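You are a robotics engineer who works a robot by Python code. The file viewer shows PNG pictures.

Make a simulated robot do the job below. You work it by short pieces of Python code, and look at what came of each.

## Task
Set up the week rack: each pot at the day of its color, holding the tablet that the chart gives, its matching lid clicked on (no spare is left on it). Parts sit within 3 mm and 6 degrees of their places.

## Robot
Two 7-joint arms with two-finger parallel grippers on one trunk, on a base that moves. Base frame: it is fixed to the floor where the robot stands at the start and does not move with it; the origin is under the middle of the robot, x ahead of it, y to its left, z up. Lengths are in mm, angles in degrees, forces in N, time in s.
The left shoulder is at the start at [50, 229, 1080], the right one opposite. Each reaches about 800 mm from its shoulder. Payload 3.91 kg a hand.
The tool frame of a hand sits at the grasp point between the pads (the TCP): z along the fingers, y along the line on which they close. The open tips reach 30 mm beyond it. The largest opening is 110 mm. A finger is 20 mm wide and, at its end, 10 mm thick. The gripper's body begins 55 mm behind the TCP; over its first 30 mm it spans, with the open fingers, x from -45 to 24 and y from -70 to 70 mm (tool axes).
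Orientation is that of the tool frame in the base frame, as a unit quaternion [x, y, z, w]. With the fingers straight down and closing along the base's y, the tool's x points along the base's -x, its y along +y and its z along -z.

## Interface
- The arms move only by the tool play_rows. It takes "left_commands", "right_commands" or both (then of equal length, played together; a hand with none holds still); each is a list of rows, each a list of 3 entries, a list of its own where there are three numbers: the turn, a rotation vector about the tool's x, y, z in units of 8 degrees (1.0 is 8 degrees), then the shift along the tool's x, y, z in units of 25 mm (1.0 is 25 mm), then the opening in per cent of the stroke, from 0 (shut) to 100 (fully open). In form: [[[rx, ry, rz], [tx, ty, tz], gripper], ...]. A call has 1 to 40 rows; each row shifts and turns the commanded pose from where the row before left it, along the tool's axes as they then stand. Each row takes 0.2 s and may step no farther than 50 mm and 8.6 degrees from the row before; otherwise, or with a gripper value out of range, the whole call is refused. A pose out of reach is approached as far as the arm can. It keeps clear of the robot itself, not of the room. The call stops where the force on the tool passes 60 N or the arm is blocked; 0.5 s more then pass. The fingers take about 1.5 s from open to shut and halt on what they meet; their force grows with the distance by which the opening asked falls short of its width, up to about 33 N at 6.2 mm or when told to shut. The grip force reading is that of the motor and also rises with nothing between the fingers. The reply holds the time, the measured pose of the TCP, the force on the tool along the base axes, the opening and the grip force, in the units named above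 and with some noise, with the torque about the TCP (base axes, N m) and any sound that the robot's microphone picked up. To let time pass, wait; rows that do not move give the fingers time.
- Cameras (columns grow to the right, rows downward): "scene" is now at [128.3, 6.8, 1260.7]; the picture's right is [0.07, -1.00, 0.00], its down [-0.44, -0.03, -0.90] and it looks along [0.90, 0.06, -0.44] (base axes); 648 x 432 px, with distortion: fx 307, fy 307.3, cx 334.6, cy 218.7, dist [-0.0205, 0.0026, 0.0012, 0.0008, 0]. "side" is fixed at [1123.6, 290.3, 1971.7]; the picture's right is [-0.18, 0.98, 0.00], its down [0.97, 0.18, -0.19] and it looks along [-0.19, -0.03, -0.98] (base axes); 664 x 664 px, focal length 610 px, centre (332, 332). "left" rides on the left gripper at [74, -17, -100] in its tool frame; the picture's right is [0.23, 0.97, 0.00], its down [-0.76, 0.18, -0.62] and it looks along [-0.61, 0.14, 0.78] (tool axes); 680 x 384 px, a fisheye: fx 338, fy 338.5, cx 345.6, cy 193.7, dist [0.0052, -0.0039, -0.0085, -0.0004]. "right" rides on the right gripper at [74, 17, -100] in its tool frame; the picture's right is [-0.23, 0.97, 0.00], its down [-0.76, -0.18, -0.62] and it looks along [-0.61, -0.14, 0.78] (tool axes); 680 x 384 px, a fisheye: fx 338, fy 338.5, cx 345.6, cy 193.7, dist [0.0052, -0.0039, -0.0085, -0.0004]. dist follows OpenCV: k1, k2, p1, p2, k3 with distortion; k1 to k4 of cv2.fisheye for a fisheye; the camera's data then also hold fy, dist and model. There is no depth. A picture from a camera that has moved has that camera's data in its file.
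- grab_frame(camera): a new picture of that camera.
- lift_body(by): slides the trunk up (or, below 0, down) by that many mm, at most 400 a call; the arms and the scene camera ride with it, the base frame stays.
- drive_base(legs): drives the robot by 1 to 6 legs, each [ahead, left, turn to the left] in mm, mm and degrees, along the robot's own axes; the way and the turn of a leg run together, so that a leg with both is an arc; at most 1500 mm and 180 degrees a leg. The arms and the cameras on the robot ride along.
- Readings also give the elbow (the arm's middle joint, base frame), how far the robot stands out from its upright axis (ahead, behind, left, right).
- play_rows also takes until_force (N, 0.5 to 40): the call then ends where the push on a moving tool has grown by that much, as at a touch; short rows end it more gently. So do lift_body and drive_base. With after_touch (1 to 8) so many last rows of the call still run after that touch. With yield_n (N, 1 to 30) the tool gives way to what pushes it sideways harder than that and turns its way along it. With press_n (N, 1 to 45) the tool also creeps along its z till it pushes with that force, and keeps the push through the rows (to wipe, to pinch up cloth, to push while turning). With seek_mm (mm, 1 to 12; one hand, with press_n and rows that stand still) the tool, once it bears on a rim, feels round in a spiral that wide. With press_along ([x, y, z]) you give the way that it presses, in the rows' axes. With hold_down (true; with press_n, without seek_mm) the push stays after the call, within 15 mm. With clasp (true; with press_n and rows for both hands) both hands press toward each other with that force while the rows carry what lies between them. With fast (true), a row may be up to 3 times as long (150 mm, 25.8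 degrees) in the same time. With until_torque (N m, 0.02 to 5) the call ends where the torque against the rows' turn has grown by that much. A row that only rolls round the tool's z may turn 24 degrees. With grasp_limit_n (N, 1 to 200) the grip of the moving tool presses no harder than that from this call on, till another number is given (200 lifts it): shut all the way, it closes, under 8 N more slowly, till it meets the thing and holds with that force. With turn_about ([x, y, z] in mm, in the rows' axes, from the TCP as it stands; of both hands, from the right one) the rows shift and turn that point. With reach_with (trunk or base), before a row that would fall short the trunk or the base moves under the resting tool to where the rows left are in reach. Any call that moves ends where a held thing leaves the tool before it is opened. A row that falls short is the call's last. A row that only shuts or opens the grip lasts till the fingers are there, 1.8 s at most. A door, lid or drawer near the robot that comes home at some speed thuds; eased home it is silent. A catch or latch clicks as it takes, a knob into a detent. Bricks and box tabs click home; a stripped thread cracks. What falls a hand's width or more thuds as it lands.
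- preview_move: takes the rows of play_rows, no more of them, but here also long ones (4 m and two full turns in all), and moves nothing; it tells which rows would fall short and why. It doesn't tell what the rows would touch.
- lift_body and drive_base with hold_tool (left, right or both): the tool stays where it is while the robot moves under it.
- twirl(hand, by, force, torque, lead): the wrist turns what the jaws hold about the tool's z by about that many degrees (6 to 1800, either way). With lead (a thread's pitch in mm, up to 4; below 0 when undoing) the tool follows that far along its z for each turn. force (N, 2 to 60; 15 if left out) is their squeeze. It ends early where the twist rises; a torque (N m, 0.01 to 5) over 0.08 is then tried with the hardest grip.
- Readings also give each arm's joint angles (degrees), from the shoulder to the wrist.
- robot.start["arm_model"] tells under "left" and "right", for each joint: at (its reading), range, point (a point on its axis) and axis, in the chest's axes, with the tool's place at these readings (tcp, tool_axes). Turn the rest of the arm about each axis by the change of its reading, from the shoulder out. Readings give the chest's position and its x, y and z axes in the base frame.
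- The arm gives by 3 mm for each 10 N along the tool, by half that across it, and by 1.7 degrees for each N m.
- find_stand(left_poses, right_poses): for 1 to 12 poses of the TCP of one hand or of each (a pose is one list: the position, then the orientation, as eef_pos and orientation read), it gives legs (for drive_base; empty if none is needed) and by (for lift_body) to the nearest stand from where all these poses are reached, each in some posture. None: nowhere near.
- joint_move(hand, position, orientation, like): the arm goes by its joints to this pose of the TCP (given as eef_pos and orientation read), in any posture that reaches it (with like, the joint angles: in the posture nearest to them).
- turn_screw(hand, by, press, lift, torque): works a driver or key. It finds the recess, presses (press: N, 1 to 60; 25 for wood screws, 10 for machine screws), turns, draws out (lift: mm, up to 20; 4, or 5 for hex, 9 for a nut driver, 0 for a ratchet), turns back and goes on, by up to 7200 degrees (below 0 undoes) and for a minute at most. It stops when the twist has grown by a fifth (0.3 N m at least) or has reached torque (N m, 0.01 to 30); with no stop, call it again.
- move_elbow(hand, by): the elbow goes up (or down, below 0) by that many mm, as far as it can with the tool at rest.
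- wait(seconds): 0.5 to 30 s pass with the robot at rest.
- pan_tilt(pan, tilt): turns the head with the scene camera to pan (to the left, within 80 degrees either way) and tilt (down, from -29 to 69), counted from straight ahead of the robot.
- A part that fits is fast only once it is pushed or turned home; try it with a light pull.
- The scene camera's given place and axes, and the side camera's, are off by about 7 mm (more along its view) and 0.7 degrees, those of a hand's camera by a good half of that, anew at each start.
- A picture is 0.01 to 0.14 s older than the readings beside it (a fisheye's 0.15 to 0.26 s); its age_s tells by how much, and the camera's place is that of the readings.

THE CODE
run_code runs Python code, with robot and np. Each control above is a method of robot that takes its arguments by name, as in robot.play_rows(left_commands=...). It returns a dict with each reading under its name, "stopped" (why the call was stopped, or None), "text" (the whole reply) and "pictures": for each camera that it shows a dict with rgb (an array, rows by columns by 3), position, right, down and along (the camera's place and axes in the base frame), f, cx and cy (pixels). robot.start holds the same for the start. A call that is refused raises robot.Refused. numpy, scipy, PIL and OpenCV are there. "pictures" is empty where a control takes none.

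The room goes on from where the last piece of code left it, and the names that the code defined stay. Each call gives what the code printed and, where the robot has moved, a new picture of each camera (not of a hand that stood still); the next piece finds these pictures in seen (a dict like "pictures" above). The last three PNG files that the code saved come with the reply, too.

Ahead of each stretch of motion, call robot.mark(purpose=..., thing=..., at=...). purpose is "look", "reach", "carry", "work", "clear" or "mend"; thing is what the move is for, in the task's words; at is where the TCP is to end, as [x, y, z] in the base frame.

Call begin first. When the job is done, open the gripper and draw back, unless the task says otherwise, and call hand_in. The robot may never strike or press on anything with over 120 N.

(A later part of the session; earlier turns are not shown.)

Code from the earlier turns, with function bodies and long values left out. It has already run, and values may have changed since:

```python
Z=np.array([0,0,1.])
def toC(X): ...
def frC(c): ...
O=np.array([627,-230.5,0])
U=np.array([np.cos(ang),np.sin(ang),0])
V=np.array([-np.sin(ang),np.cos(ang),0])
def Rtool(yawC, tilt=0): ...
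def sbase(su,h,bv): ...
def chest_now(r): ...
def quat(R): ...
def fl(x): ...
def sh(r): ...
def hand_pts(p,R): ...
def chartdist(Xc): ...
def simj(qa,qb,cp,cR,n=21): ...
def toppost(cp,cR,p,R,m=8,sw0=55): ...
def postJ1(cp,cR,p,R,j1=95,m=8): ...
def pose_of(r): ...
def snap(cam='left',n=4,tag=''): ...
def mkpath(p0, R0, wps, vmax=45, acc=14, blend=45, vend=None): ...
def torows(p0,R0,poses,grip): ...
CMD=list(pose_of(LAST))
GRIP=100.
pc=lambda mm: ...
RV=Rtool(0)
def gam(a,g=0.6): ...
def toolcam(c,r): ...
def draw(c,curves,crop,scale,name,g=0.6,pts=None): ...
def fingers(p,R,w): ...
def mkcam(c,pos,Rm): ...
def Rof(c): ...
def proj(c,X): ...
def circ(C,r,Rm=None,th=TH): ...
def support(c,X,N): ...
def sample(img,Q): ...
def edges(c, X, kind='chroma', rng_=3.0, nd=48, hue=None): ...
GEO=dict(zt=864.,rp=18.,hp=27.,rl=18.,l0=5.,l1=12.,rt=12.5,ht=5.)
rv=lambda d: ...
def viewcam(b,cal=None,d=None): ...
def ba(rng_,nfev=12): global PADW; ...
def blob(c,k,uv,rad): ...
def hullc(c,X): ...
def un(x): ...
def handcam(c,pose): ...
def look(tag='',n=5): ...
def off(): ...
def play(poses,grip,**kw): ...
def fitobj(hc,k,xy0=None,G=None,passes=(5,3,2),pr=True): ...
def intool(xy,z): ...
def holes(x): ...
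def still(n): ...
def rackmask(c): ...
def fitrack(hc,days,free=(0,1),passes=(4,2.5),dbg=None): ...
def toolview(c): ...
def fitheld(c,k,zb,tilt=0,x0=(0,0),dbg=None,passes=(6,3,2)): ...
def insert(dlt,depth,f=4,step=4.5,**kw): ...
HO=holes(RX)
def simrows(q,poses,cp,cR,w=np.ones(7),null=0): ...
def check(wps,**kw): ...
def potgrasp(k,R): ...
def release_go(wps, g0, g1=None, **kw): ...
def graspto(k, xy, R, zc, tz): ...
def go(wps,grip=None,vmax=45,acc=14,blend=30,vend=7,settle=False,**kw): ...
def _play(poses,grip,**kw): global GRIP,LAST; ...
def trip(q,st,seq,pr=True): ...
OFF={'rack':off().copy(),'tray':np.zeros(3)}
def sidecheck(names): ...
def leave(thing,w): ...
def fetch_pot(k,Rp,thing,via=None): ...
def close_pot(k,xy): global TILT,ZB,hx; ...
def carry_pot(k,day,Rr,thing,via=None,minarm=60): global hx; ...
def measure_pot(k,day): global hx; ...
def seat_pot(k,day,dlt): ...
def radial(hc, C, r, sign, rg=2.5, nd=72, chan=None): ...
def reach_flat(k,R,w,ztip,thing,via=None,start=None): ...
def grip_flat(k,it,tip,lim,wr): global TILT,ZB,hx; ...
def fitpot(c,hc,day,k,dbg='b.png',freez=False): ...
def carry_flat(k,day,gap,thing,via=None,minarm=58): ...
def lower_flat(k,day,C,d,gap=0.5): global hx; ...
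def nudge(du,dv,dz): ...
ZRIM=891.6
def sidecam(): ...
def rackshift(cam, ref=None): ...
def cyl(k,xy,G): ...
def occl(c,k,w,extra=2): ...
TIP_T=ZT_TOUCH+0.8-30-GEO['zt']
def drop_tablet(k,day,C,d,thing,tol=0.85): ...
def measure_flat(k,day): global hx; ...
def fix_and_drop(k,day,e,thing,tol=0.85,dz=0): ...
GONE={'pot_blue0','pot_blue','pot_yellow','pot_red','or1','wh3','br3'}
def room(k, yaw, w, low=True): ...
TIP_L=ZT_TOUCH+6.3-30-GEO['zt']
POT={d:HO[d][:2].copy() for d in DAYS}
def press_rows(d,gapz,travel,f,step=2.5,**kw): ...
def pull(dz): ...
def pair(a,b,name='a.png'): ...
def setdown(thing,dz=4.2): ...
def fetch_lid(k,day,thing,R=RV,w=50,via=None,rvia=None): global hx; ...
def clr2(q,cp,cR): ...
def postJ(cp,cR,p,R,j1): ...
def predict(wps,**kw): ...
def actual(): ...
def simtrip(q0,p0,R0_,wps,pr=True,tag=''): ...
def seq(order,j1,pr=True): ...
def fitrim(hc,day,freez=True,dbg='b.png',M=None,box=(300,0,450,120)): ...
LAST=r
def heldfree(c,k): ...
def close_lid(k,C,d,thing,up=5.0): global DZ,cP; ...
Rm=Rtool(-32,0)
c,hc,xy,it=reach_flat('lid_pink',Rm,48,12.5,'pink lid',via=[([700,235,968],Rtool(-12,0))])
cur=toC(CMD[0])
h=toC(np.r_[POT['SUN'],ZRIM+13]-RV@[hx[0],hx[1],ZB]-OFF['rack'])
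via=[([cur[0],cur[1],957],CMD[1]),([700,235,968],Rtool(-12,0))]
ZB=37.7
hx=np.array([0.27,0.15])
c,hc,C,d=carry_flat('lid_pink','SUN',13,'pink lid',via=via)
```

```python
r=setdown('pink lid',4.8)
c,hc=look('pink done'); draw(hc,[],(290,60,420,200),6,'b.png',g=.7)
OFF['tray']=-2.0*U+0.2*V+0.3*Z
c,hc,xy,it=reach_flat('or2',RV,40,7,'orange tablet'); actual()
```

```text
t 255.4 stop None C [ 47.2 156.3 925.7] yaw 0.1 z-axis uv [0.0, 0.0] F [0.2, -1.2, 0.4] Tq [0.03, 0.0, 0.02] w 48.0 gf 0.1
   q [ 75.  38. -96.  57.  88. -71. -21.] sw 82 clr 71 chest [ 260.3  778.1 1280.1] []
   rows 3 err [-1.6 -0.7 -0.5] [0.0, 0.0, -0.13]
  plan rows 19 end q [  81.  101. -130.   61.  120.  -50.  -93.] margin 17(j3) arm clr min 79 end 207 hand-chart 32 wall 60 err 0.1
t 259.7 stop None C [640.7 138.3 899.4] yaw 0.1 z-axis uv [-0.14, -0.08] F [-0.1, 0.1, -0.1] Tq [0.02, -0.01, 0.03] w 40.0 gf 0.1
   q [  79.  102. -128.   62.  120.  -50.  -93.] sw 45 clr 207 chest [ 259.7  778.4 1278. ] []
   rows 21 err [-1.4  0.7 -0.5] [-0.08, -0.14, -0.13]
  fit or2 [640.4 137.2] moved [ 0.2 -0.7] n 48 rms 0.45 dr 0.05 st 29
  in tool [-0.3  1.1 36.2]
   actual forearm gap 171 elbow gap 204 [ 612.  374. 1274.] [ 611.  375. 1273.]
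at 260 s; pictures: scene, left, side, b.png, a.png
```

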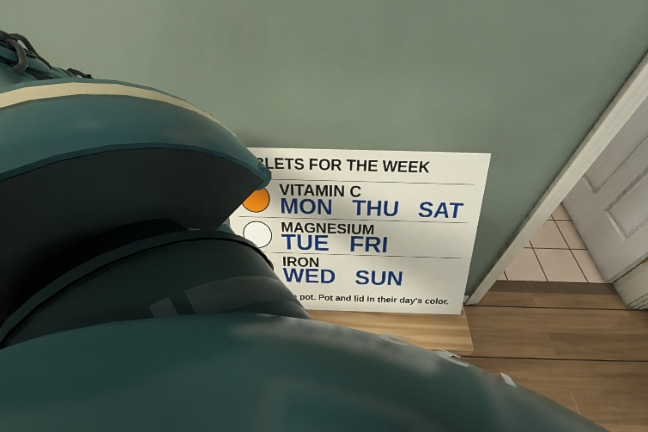

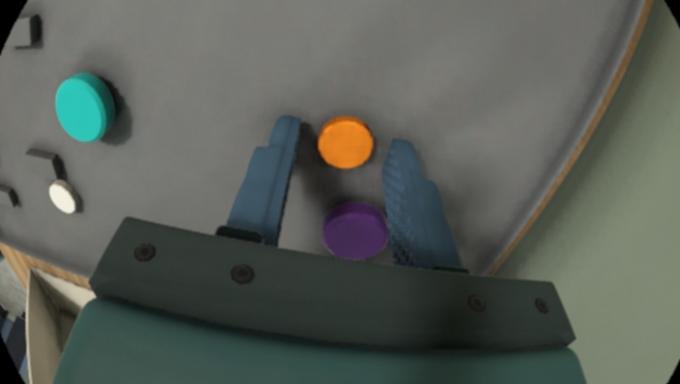

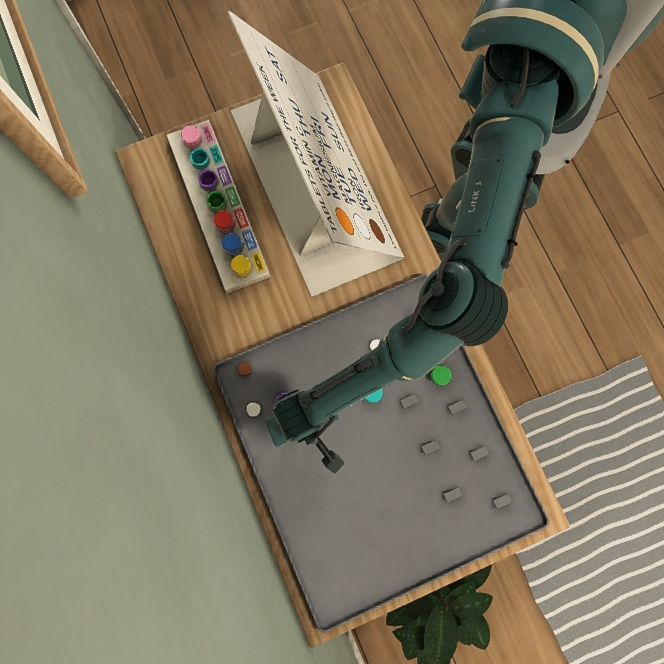

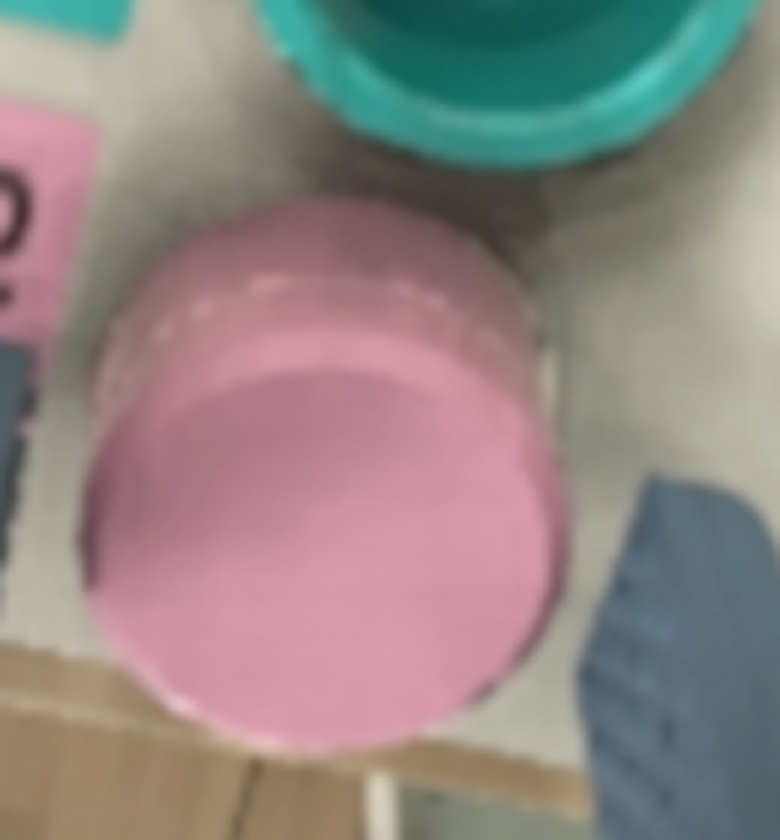

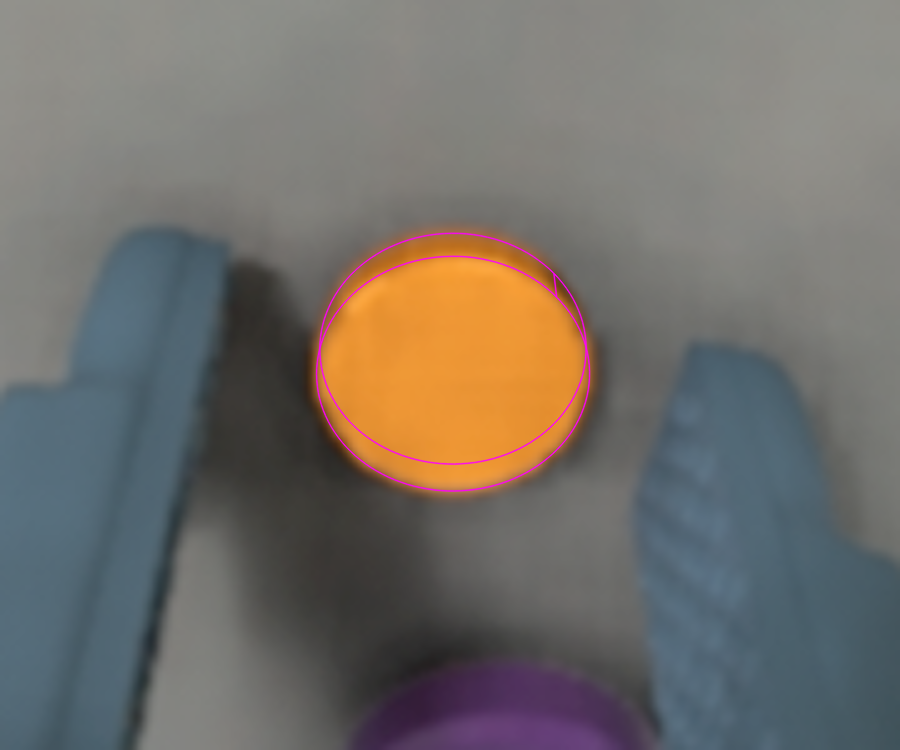

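```python
c,hc=grip_flat('or2',it,TIP_T,10,(22,26)); hx[1]=0.15; GONE.add('or2')
zb2=.5*(ZB+CMD[0][2]-GEO['zt']); zb2=max(zb2,32.4); hx[0]-=0.53*(zb2-ZB); ZB=zb2; print(ZB,hx)
POT['SAT']=HO['SAT'][:2]+(0.9*U+0.9*V)[:2]
cur=toC(CMD[0]); h=toC(np.r_[POT['SAT'],ZRIM+9]-RV@[hx[0],hx[1],ZB]-OFF['rack'])
kk=predict([([cur[0],cur[1],955],CMD[1]),([455,149,968],RV),([h[0],h[1],966],RV),(h,RV),(h-[0,0,9],RV)],blend=28,vend=7)
assert kk['fg']>22 and kk['eg']>22 and LAST['left_ft_force'][2]<3
c,hc,C,d=carry_flat('or2','SAT',8.5,'orange tablet'); actual(); fitrim(hc,'FRI',True,dbg=None); fitrim(hc,'FRI',False,dbg=None)
```

```text
t 261.8 stop None C [640.4 137.  896.4] yaw 0.1 z-axis uv [-0.11, 0.03] F [0.5, -0.2, 0.8] Tq [0.02, 0.01, 0.01] w 23.9 gf 9.4
   q [  80.  101. -130.   61.  122.  -49.  -94.] sw 44 clr 205 chest [ 259.7  778.4 1278. ] []
   rows 3 err [-1.5  0.5 -0.4] [0.03, -0.11, -0.13]
  held or2 [-0.22, 0.05] dr 0.56 rms 0.46 n 42 st 25
  ZB 33.2
33.37487401679806 [-0.3  0.1]
  plan rows 18 end q [ 74.  48. -95.  68.  86. -71. -20.] margin 22(j3) arm clr min 75 end 75 hand-chart 31 wall 59 err 0.0
   forearm gap min 39 end 39 | elbow gap min 37 end 37 | elbow end [ 355.  270. 1216.]
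  plan rows 18 end q [ 74.  48. -95.  68.  86. -71. -20.] margin 22(j3) arm clr min 75 end 75 hand-chart 31 wall 59 err 0.0
t 266.0 stop None C [ 93.5 153.  933.7] yaw 0.1 z-axis uv [-0.11, 0.03] F [0.2, 0.3, 0.7] Tq [0.0, 0.0, 0.03] w 24.2 gf 9.2
   q [ 76.  48. -97.  69.  88. -71. -20.] sw 81 clr 82 chest [ 259.7  778.4 1278.3] []
   rows 20 err [-2.1 -2.3  0.3] [0.03, -0.11, -0.13]
  held or2 [-0.11, 0.28] dr 0.89 rms 0.23 n 42 st 25
  slip [0.2 0.1]
  pot SAT [92.45, 153.77, 891.6] vs hole [-0.1 -0.8] [(22, 0.01, 0.47), (17, -0.17, 0.08)]
  pot-part [-0.78, 0.88, -8.73]
   actual forearm gap 46 elbow gap 45 [ 355.  268. 1223.] [ 354.  267. 1224.]
  rim FRI [140.06, 152.59, 891.75] vs hole [ 0.5 -0.2] [(65, -0.1, 0.44), (44, 0.04, 0.27)]
  rim FRI [140.02, 152.56, 891.6] vs hole [ 0.5 -0.2] [(65, -0.14, 0.44), (44, 0.01, 0.26)]
at 266 s; pictures: scene, left, side, a.png, b.png
```

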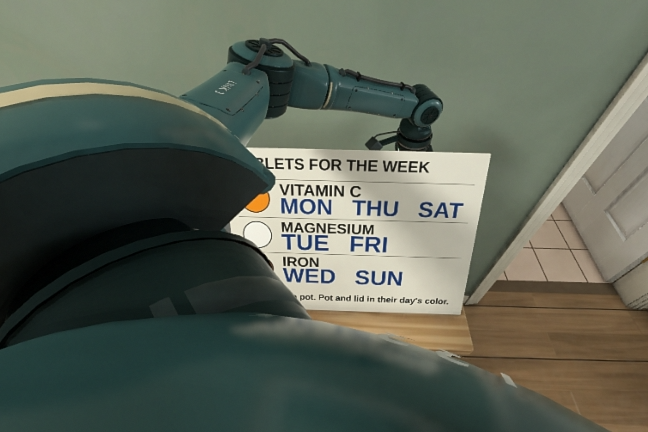

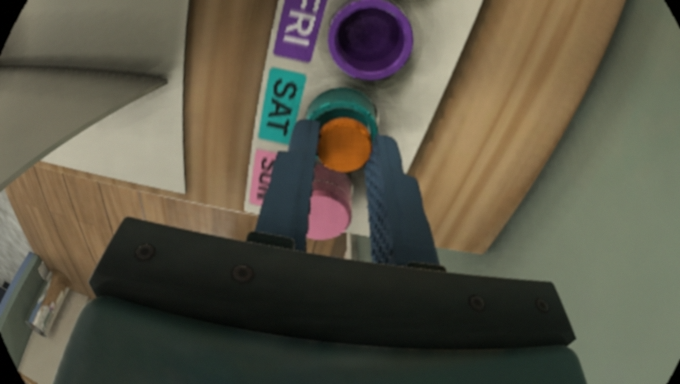

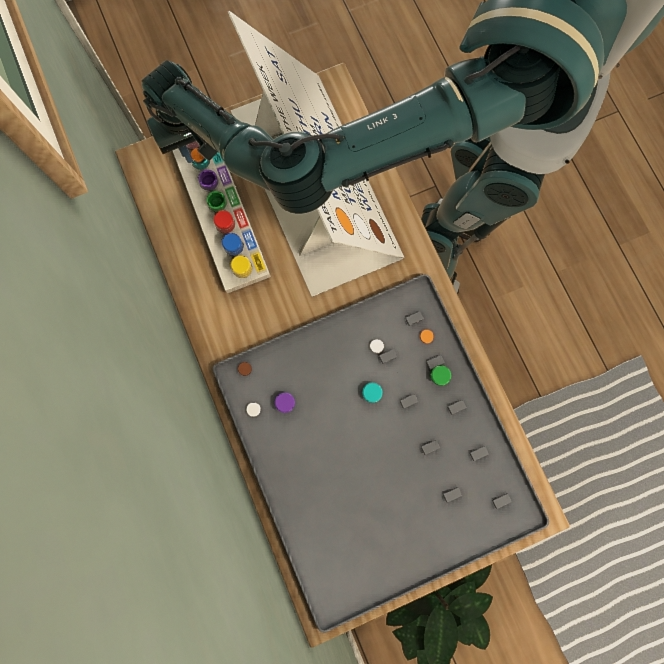

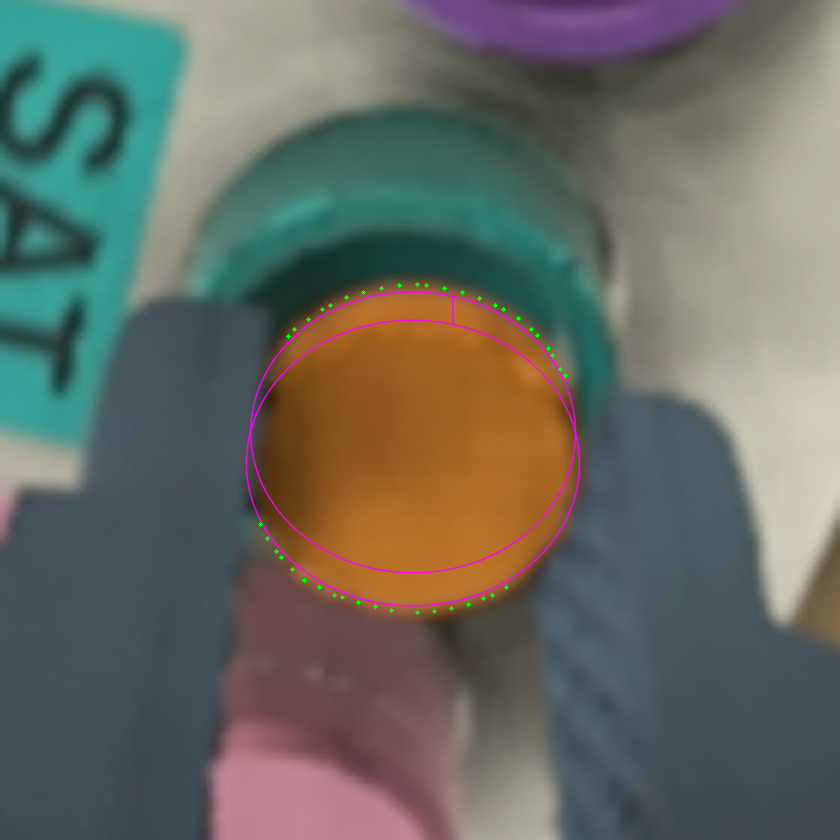

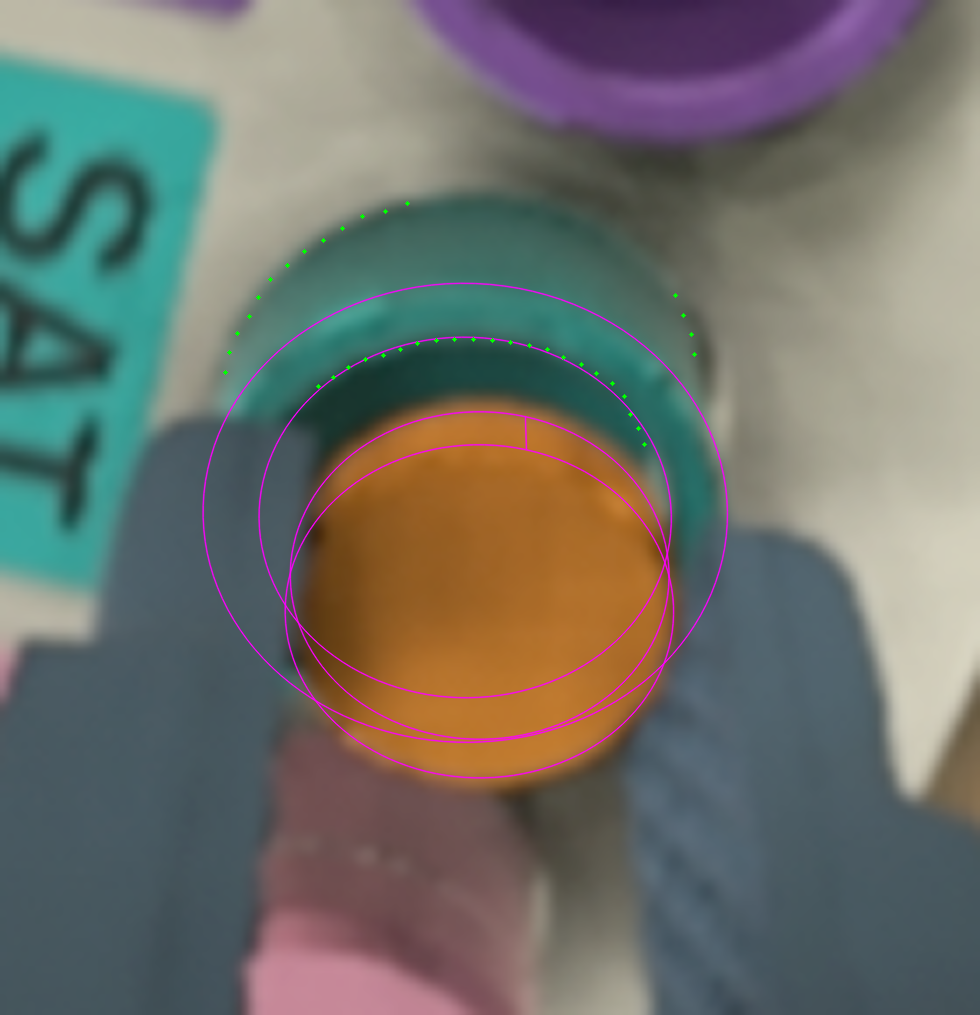

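```python
d=-0.7*U+0.35*V-8.7*Z
ok,e2=drop_tablet('or2','SAT',C,d,'orange tablet'); actual()
```

```text
t 267.0 stop None C [ 94.  155.6 925.6] yaw 0.1 z-axis uv [-0.11, 0.03] F [-0.5, -0.7, 0.1] Tq [-0.01, 0.01, -0.01] w 24.2 gf 8.8
   q [ 76.  48. -97.  68.  87. -70. -20.] sw 81 clr 78 chest [ 259.7  778.5 1278.3] []
   rows 5 err [-0.9 -0.1 -1. ] [0.03, -0.11, -0.13]
   >> ['left_mean force: [-0.01, 0.51, -0.13]']
  by reading [-1.28, -1.67, -0.63]
  pot SAT [92.72, 154.96, 891.6] vs hole [0.2 0.4] [(7, -0.92, 0.39), (13, -0.42, 0.2), (9, -0.13, 0.17)]
  by picture [-1.01, -0.48, -0.63]
  NOT RELEASED
   actual forearm gap 42 elbow gap 41 [ 353.  269. 1220.] [ 355.  268. 1221.]
at 267 s; pictures: scene, left, side, b.png
```

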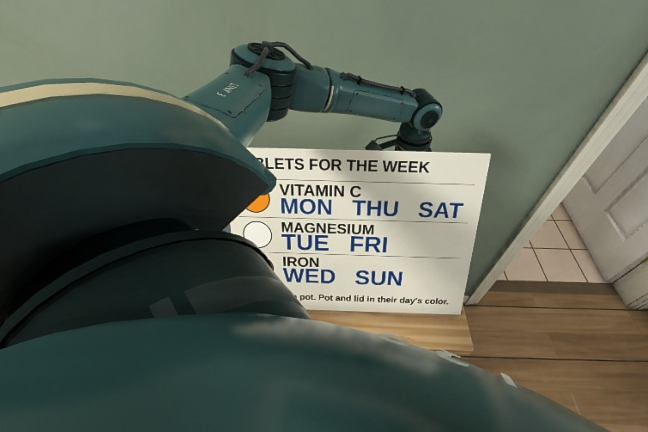

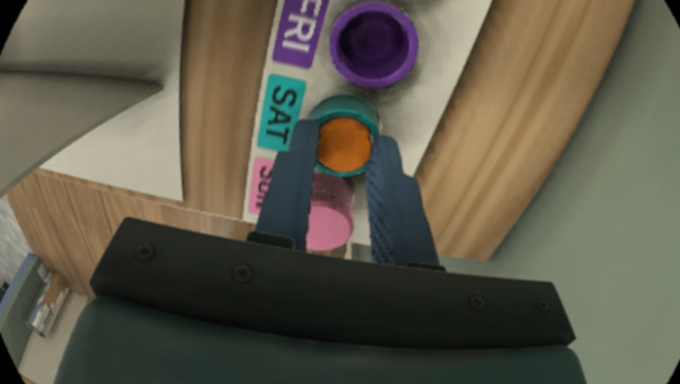

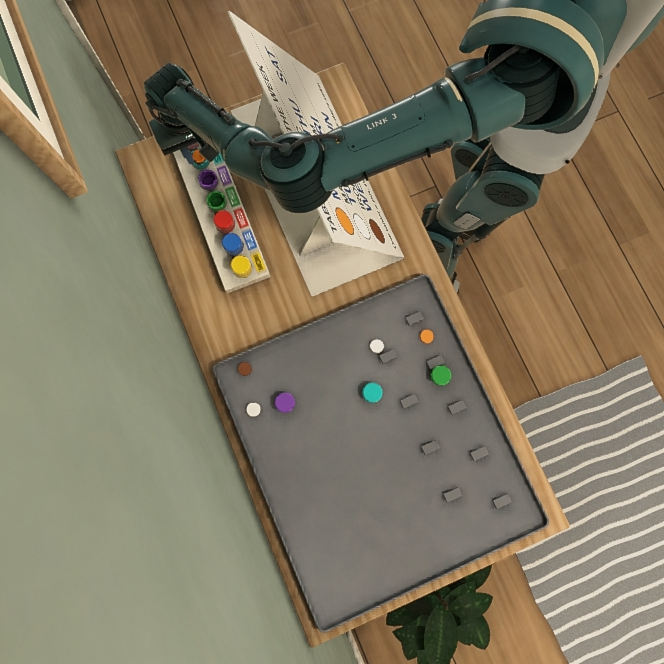

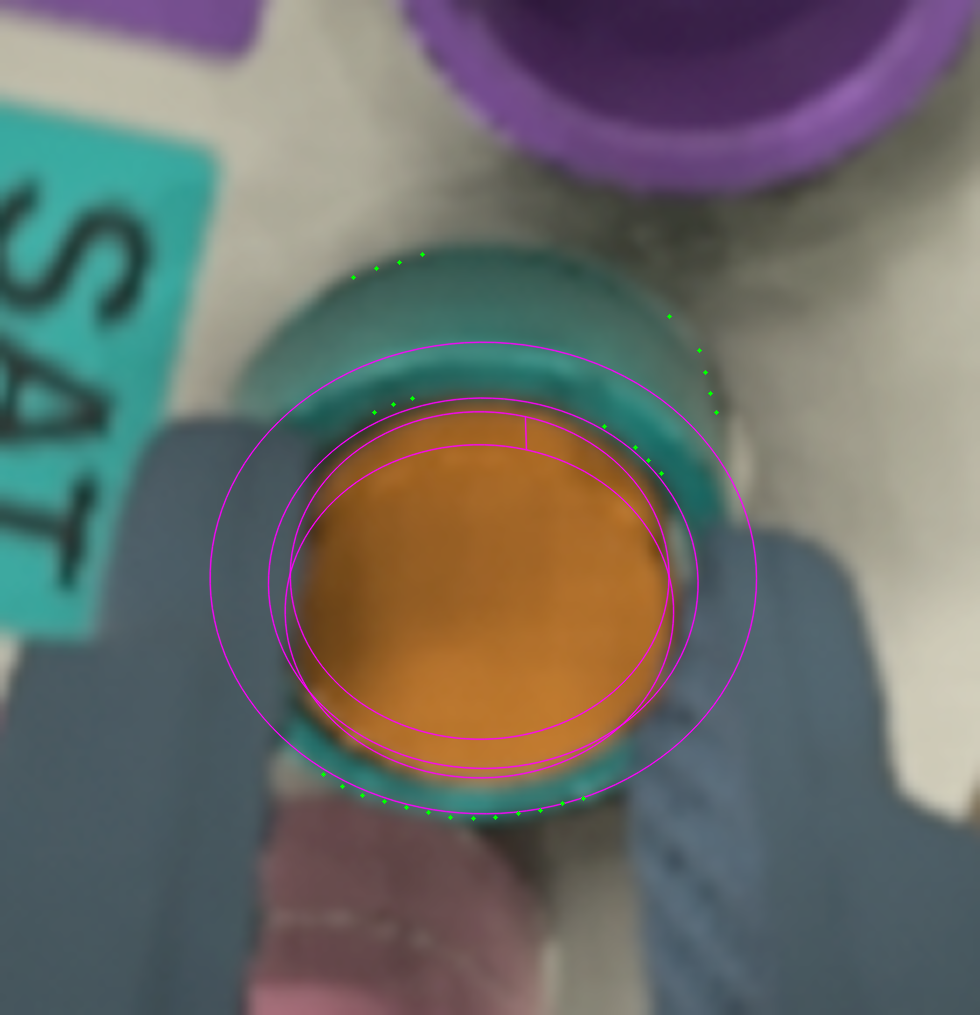

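```python
c,hc=look('or2 at SAT b'); Cf=fitrim(hc,'FRI',True,dbg=None); Cx=fitrim(hc,'FRI',False,dbg=None)
p,R=pose_of(LAST); b=p+R@[hx[0],hx[1],ZB]
e3=Cx+frC([92.45,153.77,0])-frC([140.02,152.56,0])-b; print(toC(e3+O))
e=(e2+e3)/2; assert np.linalg.norm((e2-e3)[:2])<1.0
robot.mark(purpose='carry',thing='orange tablet',at=fl(CMD[0]+[e[0],e[1],0]))
t=CMD[0]+[e[0]*.85,e[1]*.85,0.3]; r=play([(t,CMD[1])]*4,[GRIP,GRIP,GRIP,pc(40)])
c,hc=look('or2 dropped'); draw(hc,[],(275,60,415,205),6,'c.png',g=.7); Cp=fitrim(hc,'SAT',True,dbg=None); Cp=fitrim(hc,'SAT',False,dbg=None); POT['SAT']=Cp[:2]
```

```text
rim FRI [140.29, 154.3, 891.77] vs hole [0.8 1.5] [(66, -0.24, 0.66), (44, 0.15, 0.37)]
  rim FRI [140.24, 154.26, 891.6] vs hole [0.7 1.5] [(65, -0.26, 0.64), (44, 0.11, 0.35)]
[-1.1  0.  -0.6]
t 268.1 stop None C [ 92.8 155.  925.4] yaw 0.1 z-axis uv [-0.11, 0.03] F [0.0, 1.3, 0.6] Tq [0.01, 0.02, -0.01] w 39.7 gf 0.1
   q [ 76.  47. -97.  68.  87. -70. -20.] sw 81 clr 78 chest [ 259.7  778.4 1278.3] []
   rows 4 err [-1.3 -0.5 -1.5] [0.03, -0.11, -0.13]
   >> ['left_mean force: [0.04, 0.0, -0.02]']
  rim SAT [92.3, 154.95, 889.98] vs hole [-0.2  0.4] [(59, 0.06, 0.48), (44, -0.16, 0.5)]
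  rim SAT [93.24, 155.23, 891.6] vs hole [0.7 0.7] [(59, 0.38, 0.47), (44, 0.22, 0.59)]
at 268 s; pictures: scene, left, side, c.png
```

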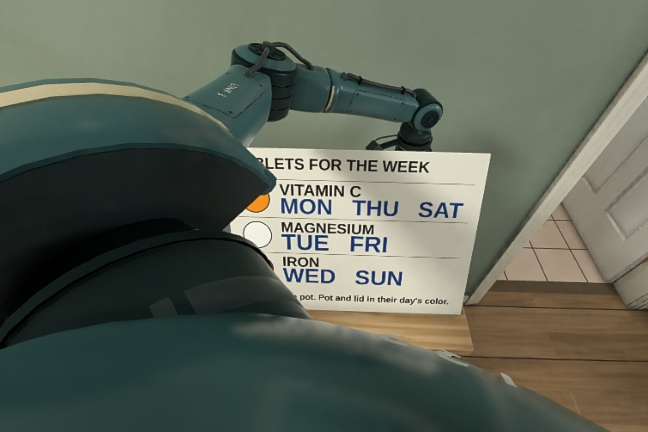

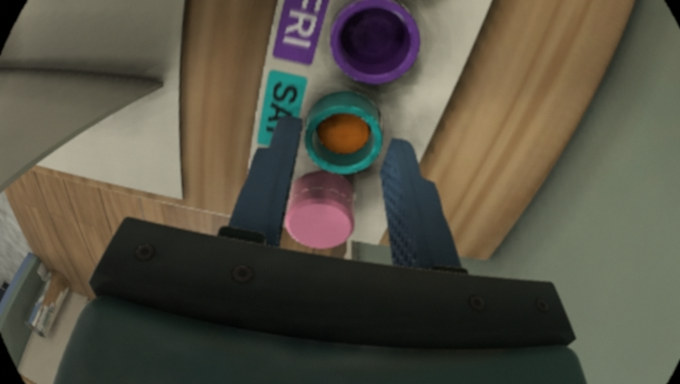

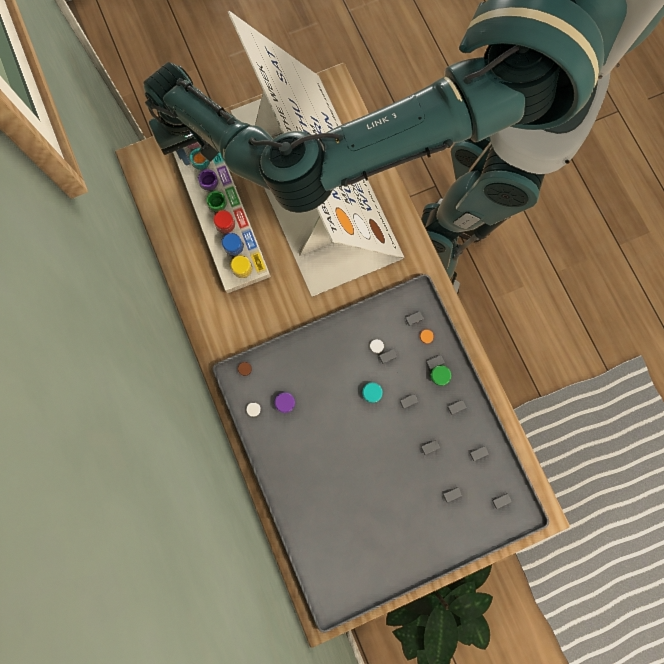

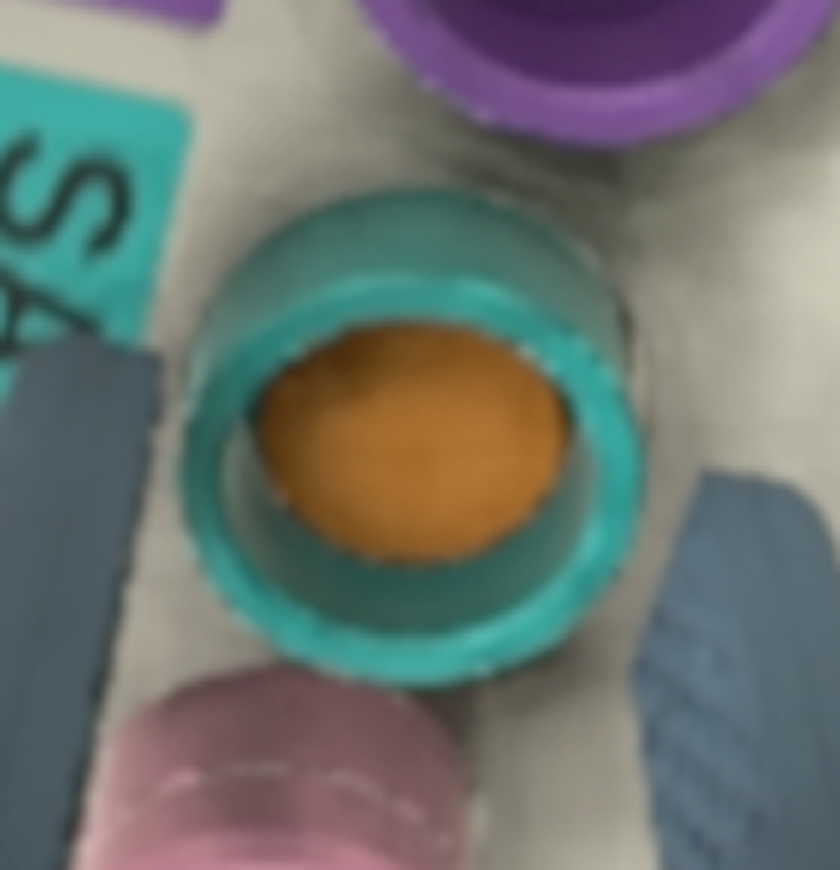

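```python
def get_lid(k,thing,R=RV,w=50,via=None,tol=(5,5)):
    global ZB,hx
    c,hc,xy,it=reach_flat(k,R,w,12.5,thing,via=via)
    assert abs(it[0])<tol[0] and abs(it[1])<tol[1] and LAST['left_ft_force'][2]<3
    c,hc=grip_flat(k,it,TIP_L+.2,28,(33,36.5)); hx[1]=0.15; GONE.add(k)
    zb2=.5*(ZB+CMD[0][2]-GEO['zt']); hx[0]-=0.53*(zb2-ZB); ZB=zb2; print('  ZB',ZB,hx)
def bring(k,day,gap,thing,via=None):
    cur=toC(CMD[0]); h=toC(np.r_[POT[day],ZRIM+gap]-RV@[hx[0],hx[1],ZB]-OFF['rack']); v=[([cur[0],cur[1],956],CMD[1])]+(via or [])
    kk=predict(v+[([455,149,968],RV),([h[0],h[1],966],RV),(h,RV),(h-[0,0,gap+(5 if k[:3]=='lid' else 0)],RV)],blend=28,vend=7)
    assert kk['fg']>22 and kk['eg']>22
    o=carry_flat(k,day,gap,thing,via=v); actual(); return o
OFF['tray']=-1.6*U+0.4*V-0.2*Z; OFF['rack']=-1.6*U-0.8*V-0.4*Z
get_lid('lid_teal','teal lid')
c,hc,C,d=bring('lid_teal','SAT',13,'teal lid'); fitrim(hc,'FRI',True,dbg=None); fitrim(hc,'FRI',False,dbg=None)
```

```text
plan rows 19 end q [  78.  126. -124.   95.   95.  -46.  -77.] margin 17(j2) arm clr min 85 end 212 hand-chart 25 wall 73 err 0.1
t 272.4 stop None C [639.8 273.2 905.4] yaw 0.1 z-axis uv [-0.11, 0.03] F [0.4, 0.8, -0.2] Tq [-0.01, 0.0, -0.01] w 49.9 gf 0.0
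   q [  79.  126. -125.   95.   95.  -46.  -76.] sw 52 clr 212 chest [ 259.3  778.9 1280.8] []
   rows 21 err [-0.3  0.3 -0.5] [0.03, -0.11, -0.13]
  fit lid_teal [639.  271.6] moved [ 0.6 -1.7] n 46 rms 0.43 dr -0.28 st 22
  in tool [-0.7  1.7 42.2]
t 273.9 stop None C [637.2 270.6 902.2] yaw 0.1 z-axis uv [-0.11, 0.03] F [0.7, 0.2, 0.5] Tq [-0.03, 0.0, 0.0] w 34.2 gf 26.1
   q [  79.  125. -126.   94.   95.  -45.  -76.] sw 52 clr 211 chest [ 259.3  778.9 1280.8] []
   rows 3 err [-2.1 -0.6 -0.3] [0.03, -0.11, -0.13]
  held lid_teal [0.16, 0.29] dr 0.08 rms 0.32 n 40 st 17
  ZB 39.0
  ZB 39.12579185131602 [0.1 0.1]
  plan rows 19 end q [ 75.  47. -97.  68.  87. -70. -20.] margin 18(j2) arm clr min 78 end 78 hand-chart 27 wall 72 err 0.1
   forearm gap min 42 end 42 | elbow gap min 42 end 42 | elbow end [ 353.  270. 1221.]
  plan rows 19 end q [ 75.  47. -97.  68.  87. -70. -20.] margin 18(j2) arm clr min 78 end 78 hand-chart 27 wall 72 err 0.1
t 278.3 stop None C [ 92.9 155.  943.9] yaw 0.1 z-axis uv [-0.11, 0.03] F [-0.1, 0.1, -0.2] Tq [0.03, -0.02, 0.01] w 34.2 gf 25.8
   q [ 76.  48. -95.  69.  87. -72. -19.] sw 82 clr 85 chest [ 259.4  779.  1281.1] []
   rows 21 err [-1.9 -1.2 -0.2] [0.03, -0.11, -0.13]
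  held lid_teal [-0.07, 0.19] dr -0.09 rms 0.60 n 32 st 17
  slip [-0.1  0. ]
  pot SAT [93.09, 155.13, 891.6] vs hole [0.6 0.6] [(24, -0.13, 0.5), (10, -0.19, 0.06)]
  pot-part [0.25, 0.26, -13.17]
   actual forearm gap 49 elbow gap 48 [ 356.  269. 1226.] [ 355.  268. 1228.]
  rim FRI [140.94, 153.78, 891.74] vs hole [1.4 1. ] [(60, -0.15, 0.6), (44, 0.05, 0.23)]
  rim FRI [140.91, 153.76, 891.6] vs hole [1.4 1. ] [(60, -0.17, 0.61), (44, 0.02, 0.22)]
at 278 s; pictures: scene, left, side, a.png, b.png
```

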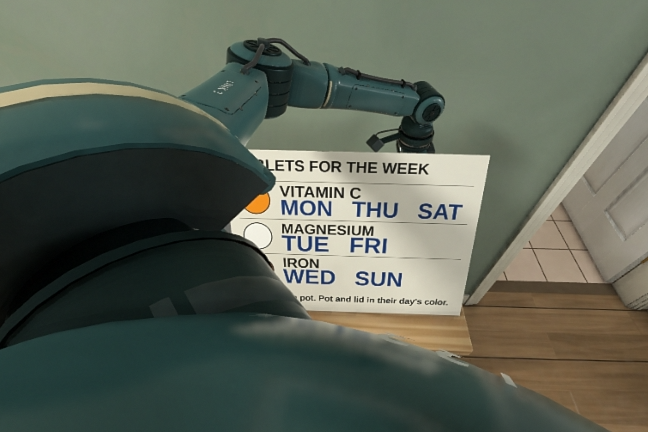

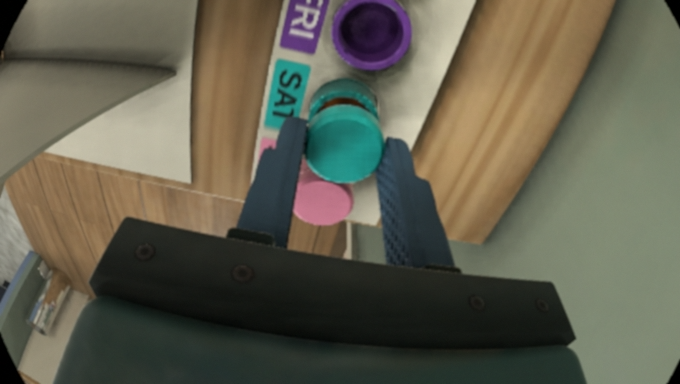

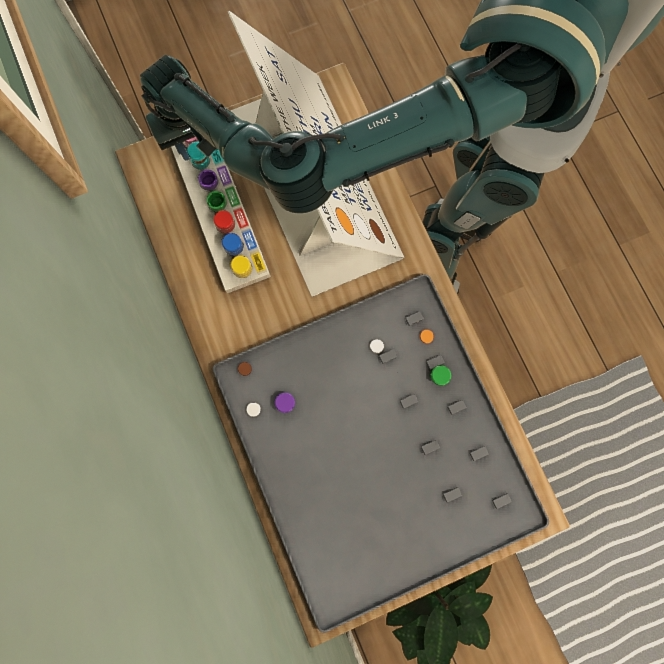

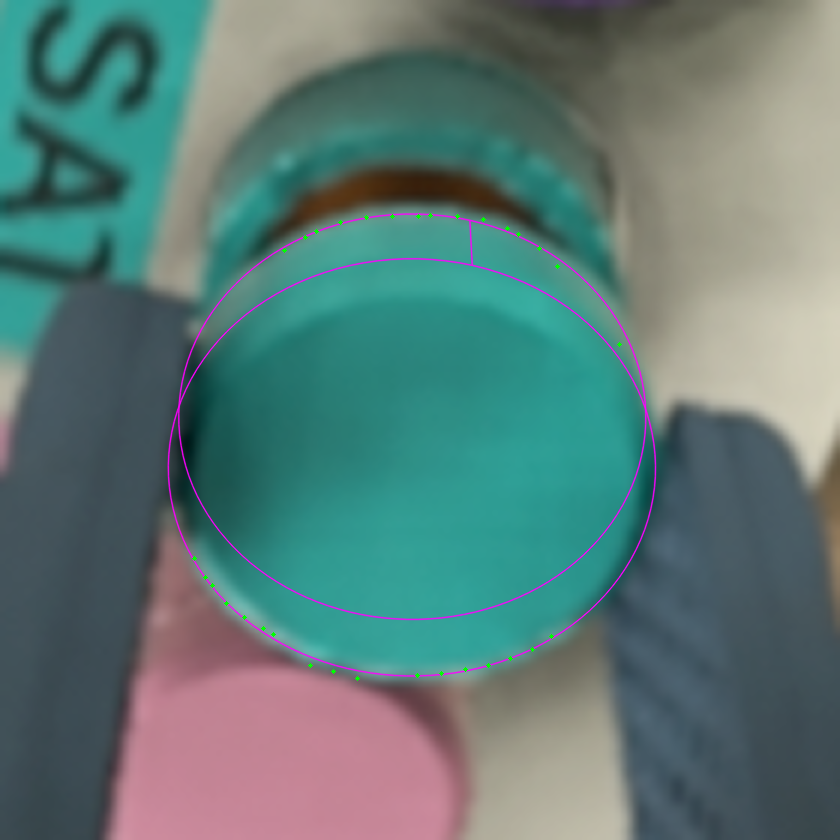

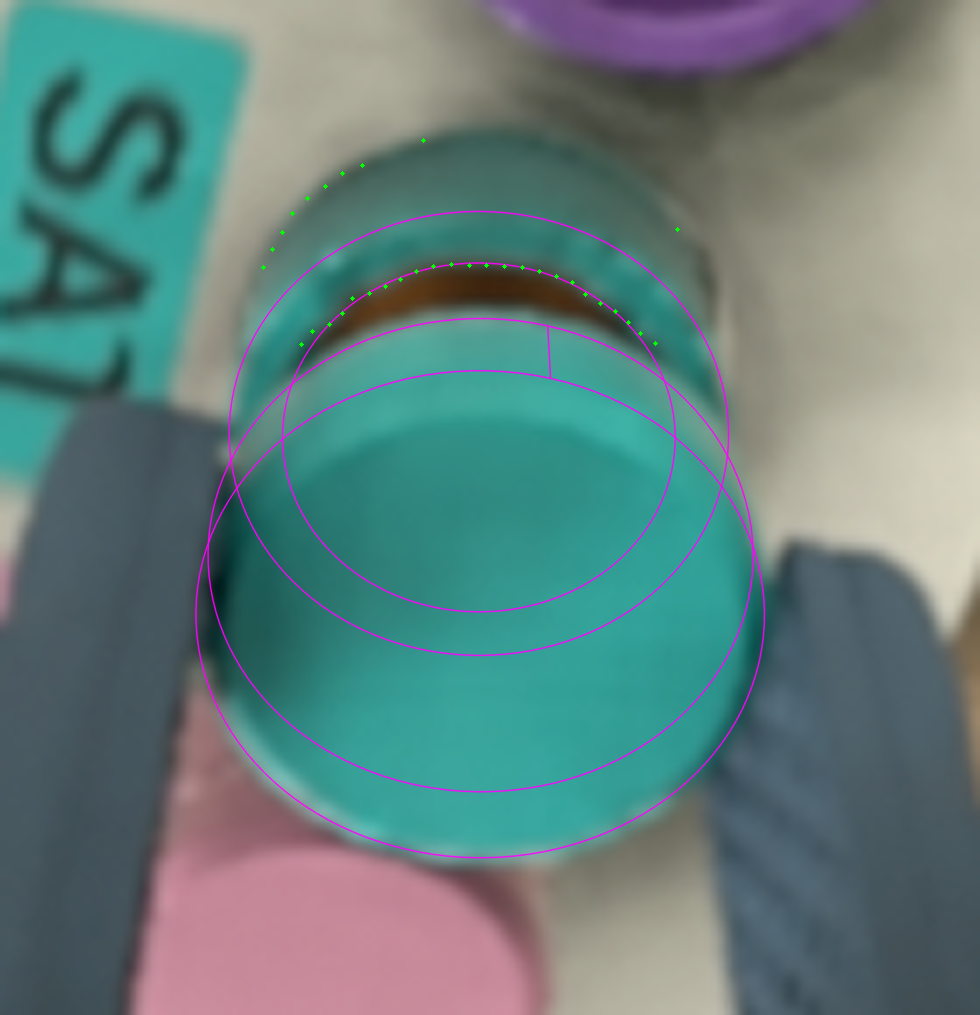

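```python
ok=close_lid('lid_teal',C,0.2*U-0.2*V,'teal lid'); actual()
```

```text
t 280.2 stop None C [ 92.1 156.3 926.9] yaw 0.1 z-axis uv [-0.29, -0.15] F [-0.3, 0.1, 7.6] Tq [0.05, -0.01, 0.01] w 34.2 gf 25.4
   q [ 74.  47. -95.  67.  86. -70. -20.] sw 82 clr 76 chest [ 258.7  779.9 1281.7] [('heard', 'snap')]
   rows 8 err [-2.9  0.3  5.1] [-0.15, -0.29, -0.13]
   >> ['heard: snap']
  sunk 5.7
t 281.1 stop None C [ 92.7 155.5 931.3] yaw 0.2 z-axis uv [-0.14, -0.08] F [-0.2, -0.3, -0.4] Tq [0.0, -0.02, -0.02] w 34.2 gf 25.3
   q [ 74.  47. -95.  68.  86. -71. -20.] sw 82 clr 80 chest [ 258.   778.7 1282.6] []
   rows 4 err [-2.3 -0.5 -1. ] [-0.08, -0.14, -0.24]
  raised 4.4
   actual forearm gap 44 elbow gap 42 [ 351.  270. 1221.] [ 351.  268. 1222.]
at 281 s; pictures: scene, left, side, a.png
```

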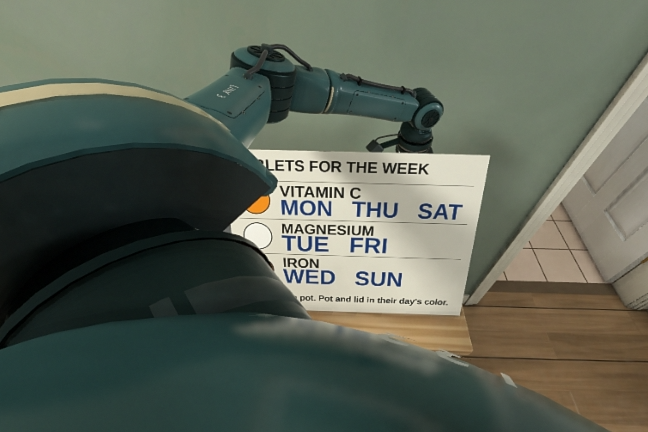

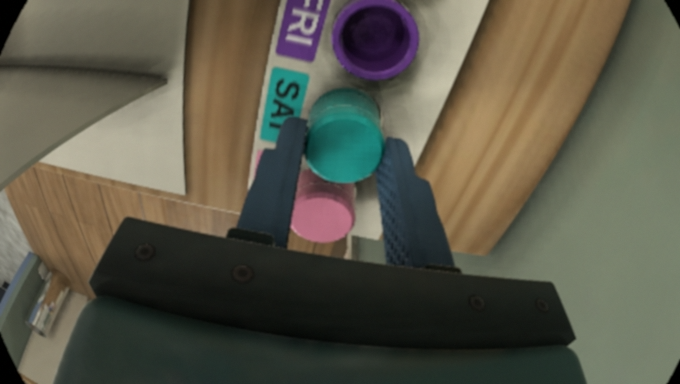

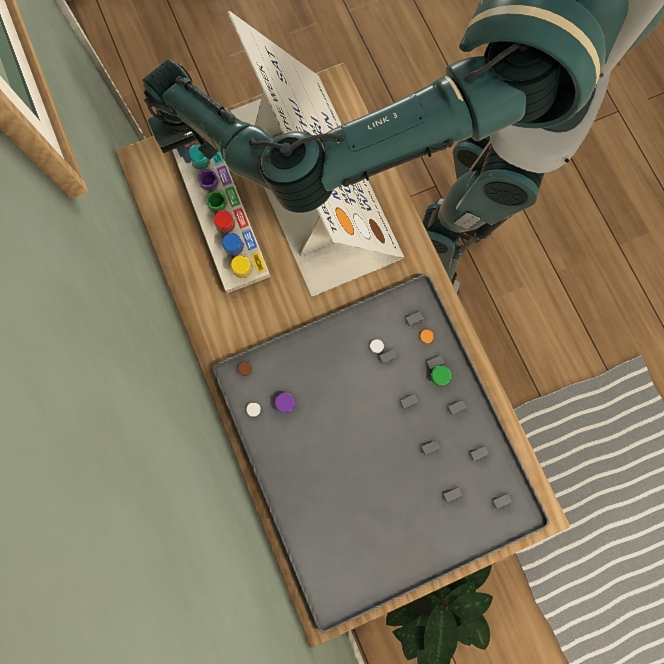

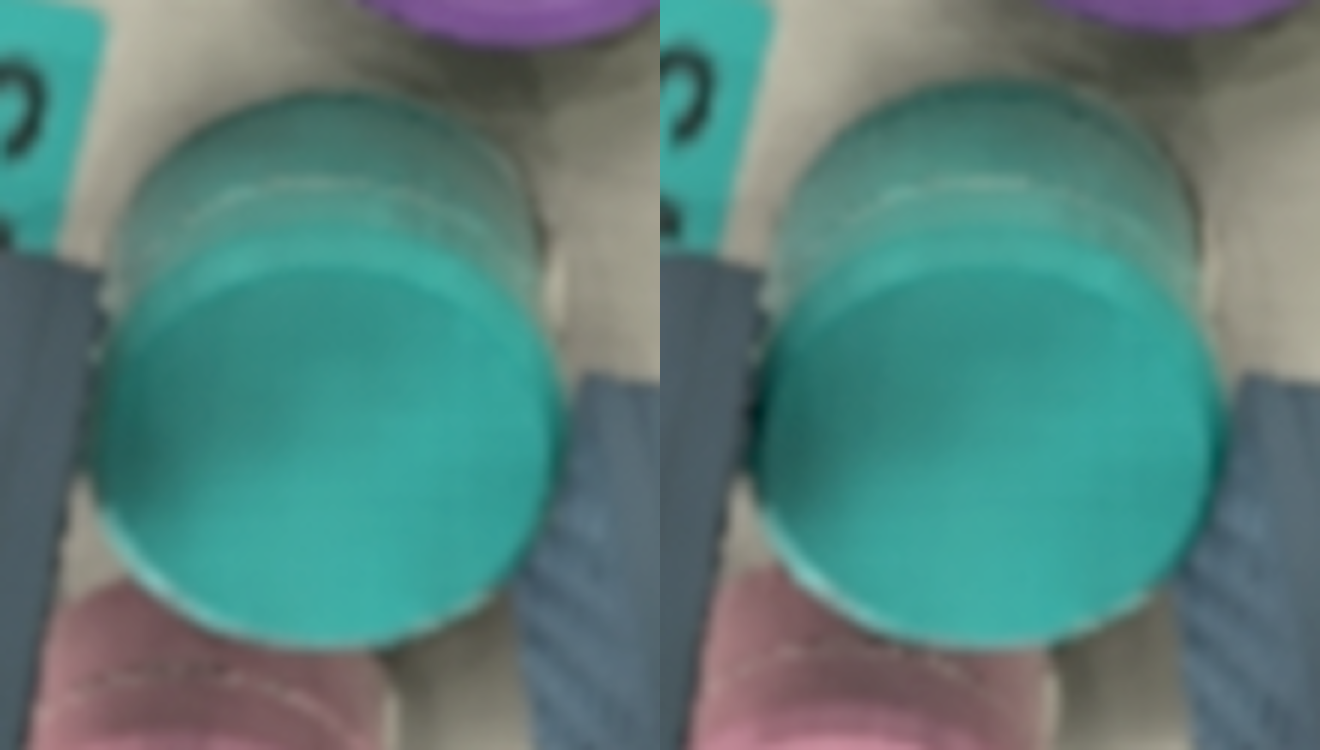

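```python
r=setdown('teal lid',3.9)
c,hc=look('teal done'); draw(hc,[],(290,60,420,200),6,'b.png',g=.7)
R10=Rtool(10,0); print(room('wh1',10,38))
OFF['tray']=-1.3*U+0.2*V-0.3*Z
c,hc,xy,it=reach_flat('wh1',R10,38,7,'white tablet',via=[([540,190,968],RV)]); actual()
```

```text
t 282.0 stop None C [ 92.8 154.5 927.5] yaw 0.2 z-axis uv [-0.14, -0.08] F [-0.1, 0.9, -0.2] Tq [0.0, 0.01, 0.01] w 48.3 gf 0.1
   q [ 74.  47. -95.  68.  86. -71. -20.] sw 82 clr 78 chest [ 258.   778.7 1282.7] []
   rows 3 err [-2.2 -1.5 -0.9] [-0.08, -0.14, -0.24]
rib1:13
  plan rows 19 end q [  70.  124. -124.  112.   80.  -39.  -42.] margin 18(j2) arm clr min 85 end 136 hand-chart 30 wall 73 err 0.1
t 286.3 stop None C [561.1 319.1 900.9] yaw 10.1 z-axis uv [-0.11, 0.02] F [-0.2, -0.5, 0.4] Tq [0.0, -0.02, -0.04] w 37.8 gf 0.0
   q [  73.  125. -125.  113.   79.  -41.  -42.] sw 49 clr 133 chest [ 258.9  778.1 1281.4] []
   rows 21 err [-2.8  2.   0.4] [0.04, -0.11, -0.09]
  fit wh1 [564.2 317.7] moved [1.6 0.4] n 46 rms 0.25 dr 0.09 st 39
  in tool [ 2.9  2.  37.6]
   actual forearm gap 97 elbow gap 314 [ 667.  482. 1320.] [ 667.  481. 1318.]
at 286 s; pictures: scene, left, side, b.png, a.png
```

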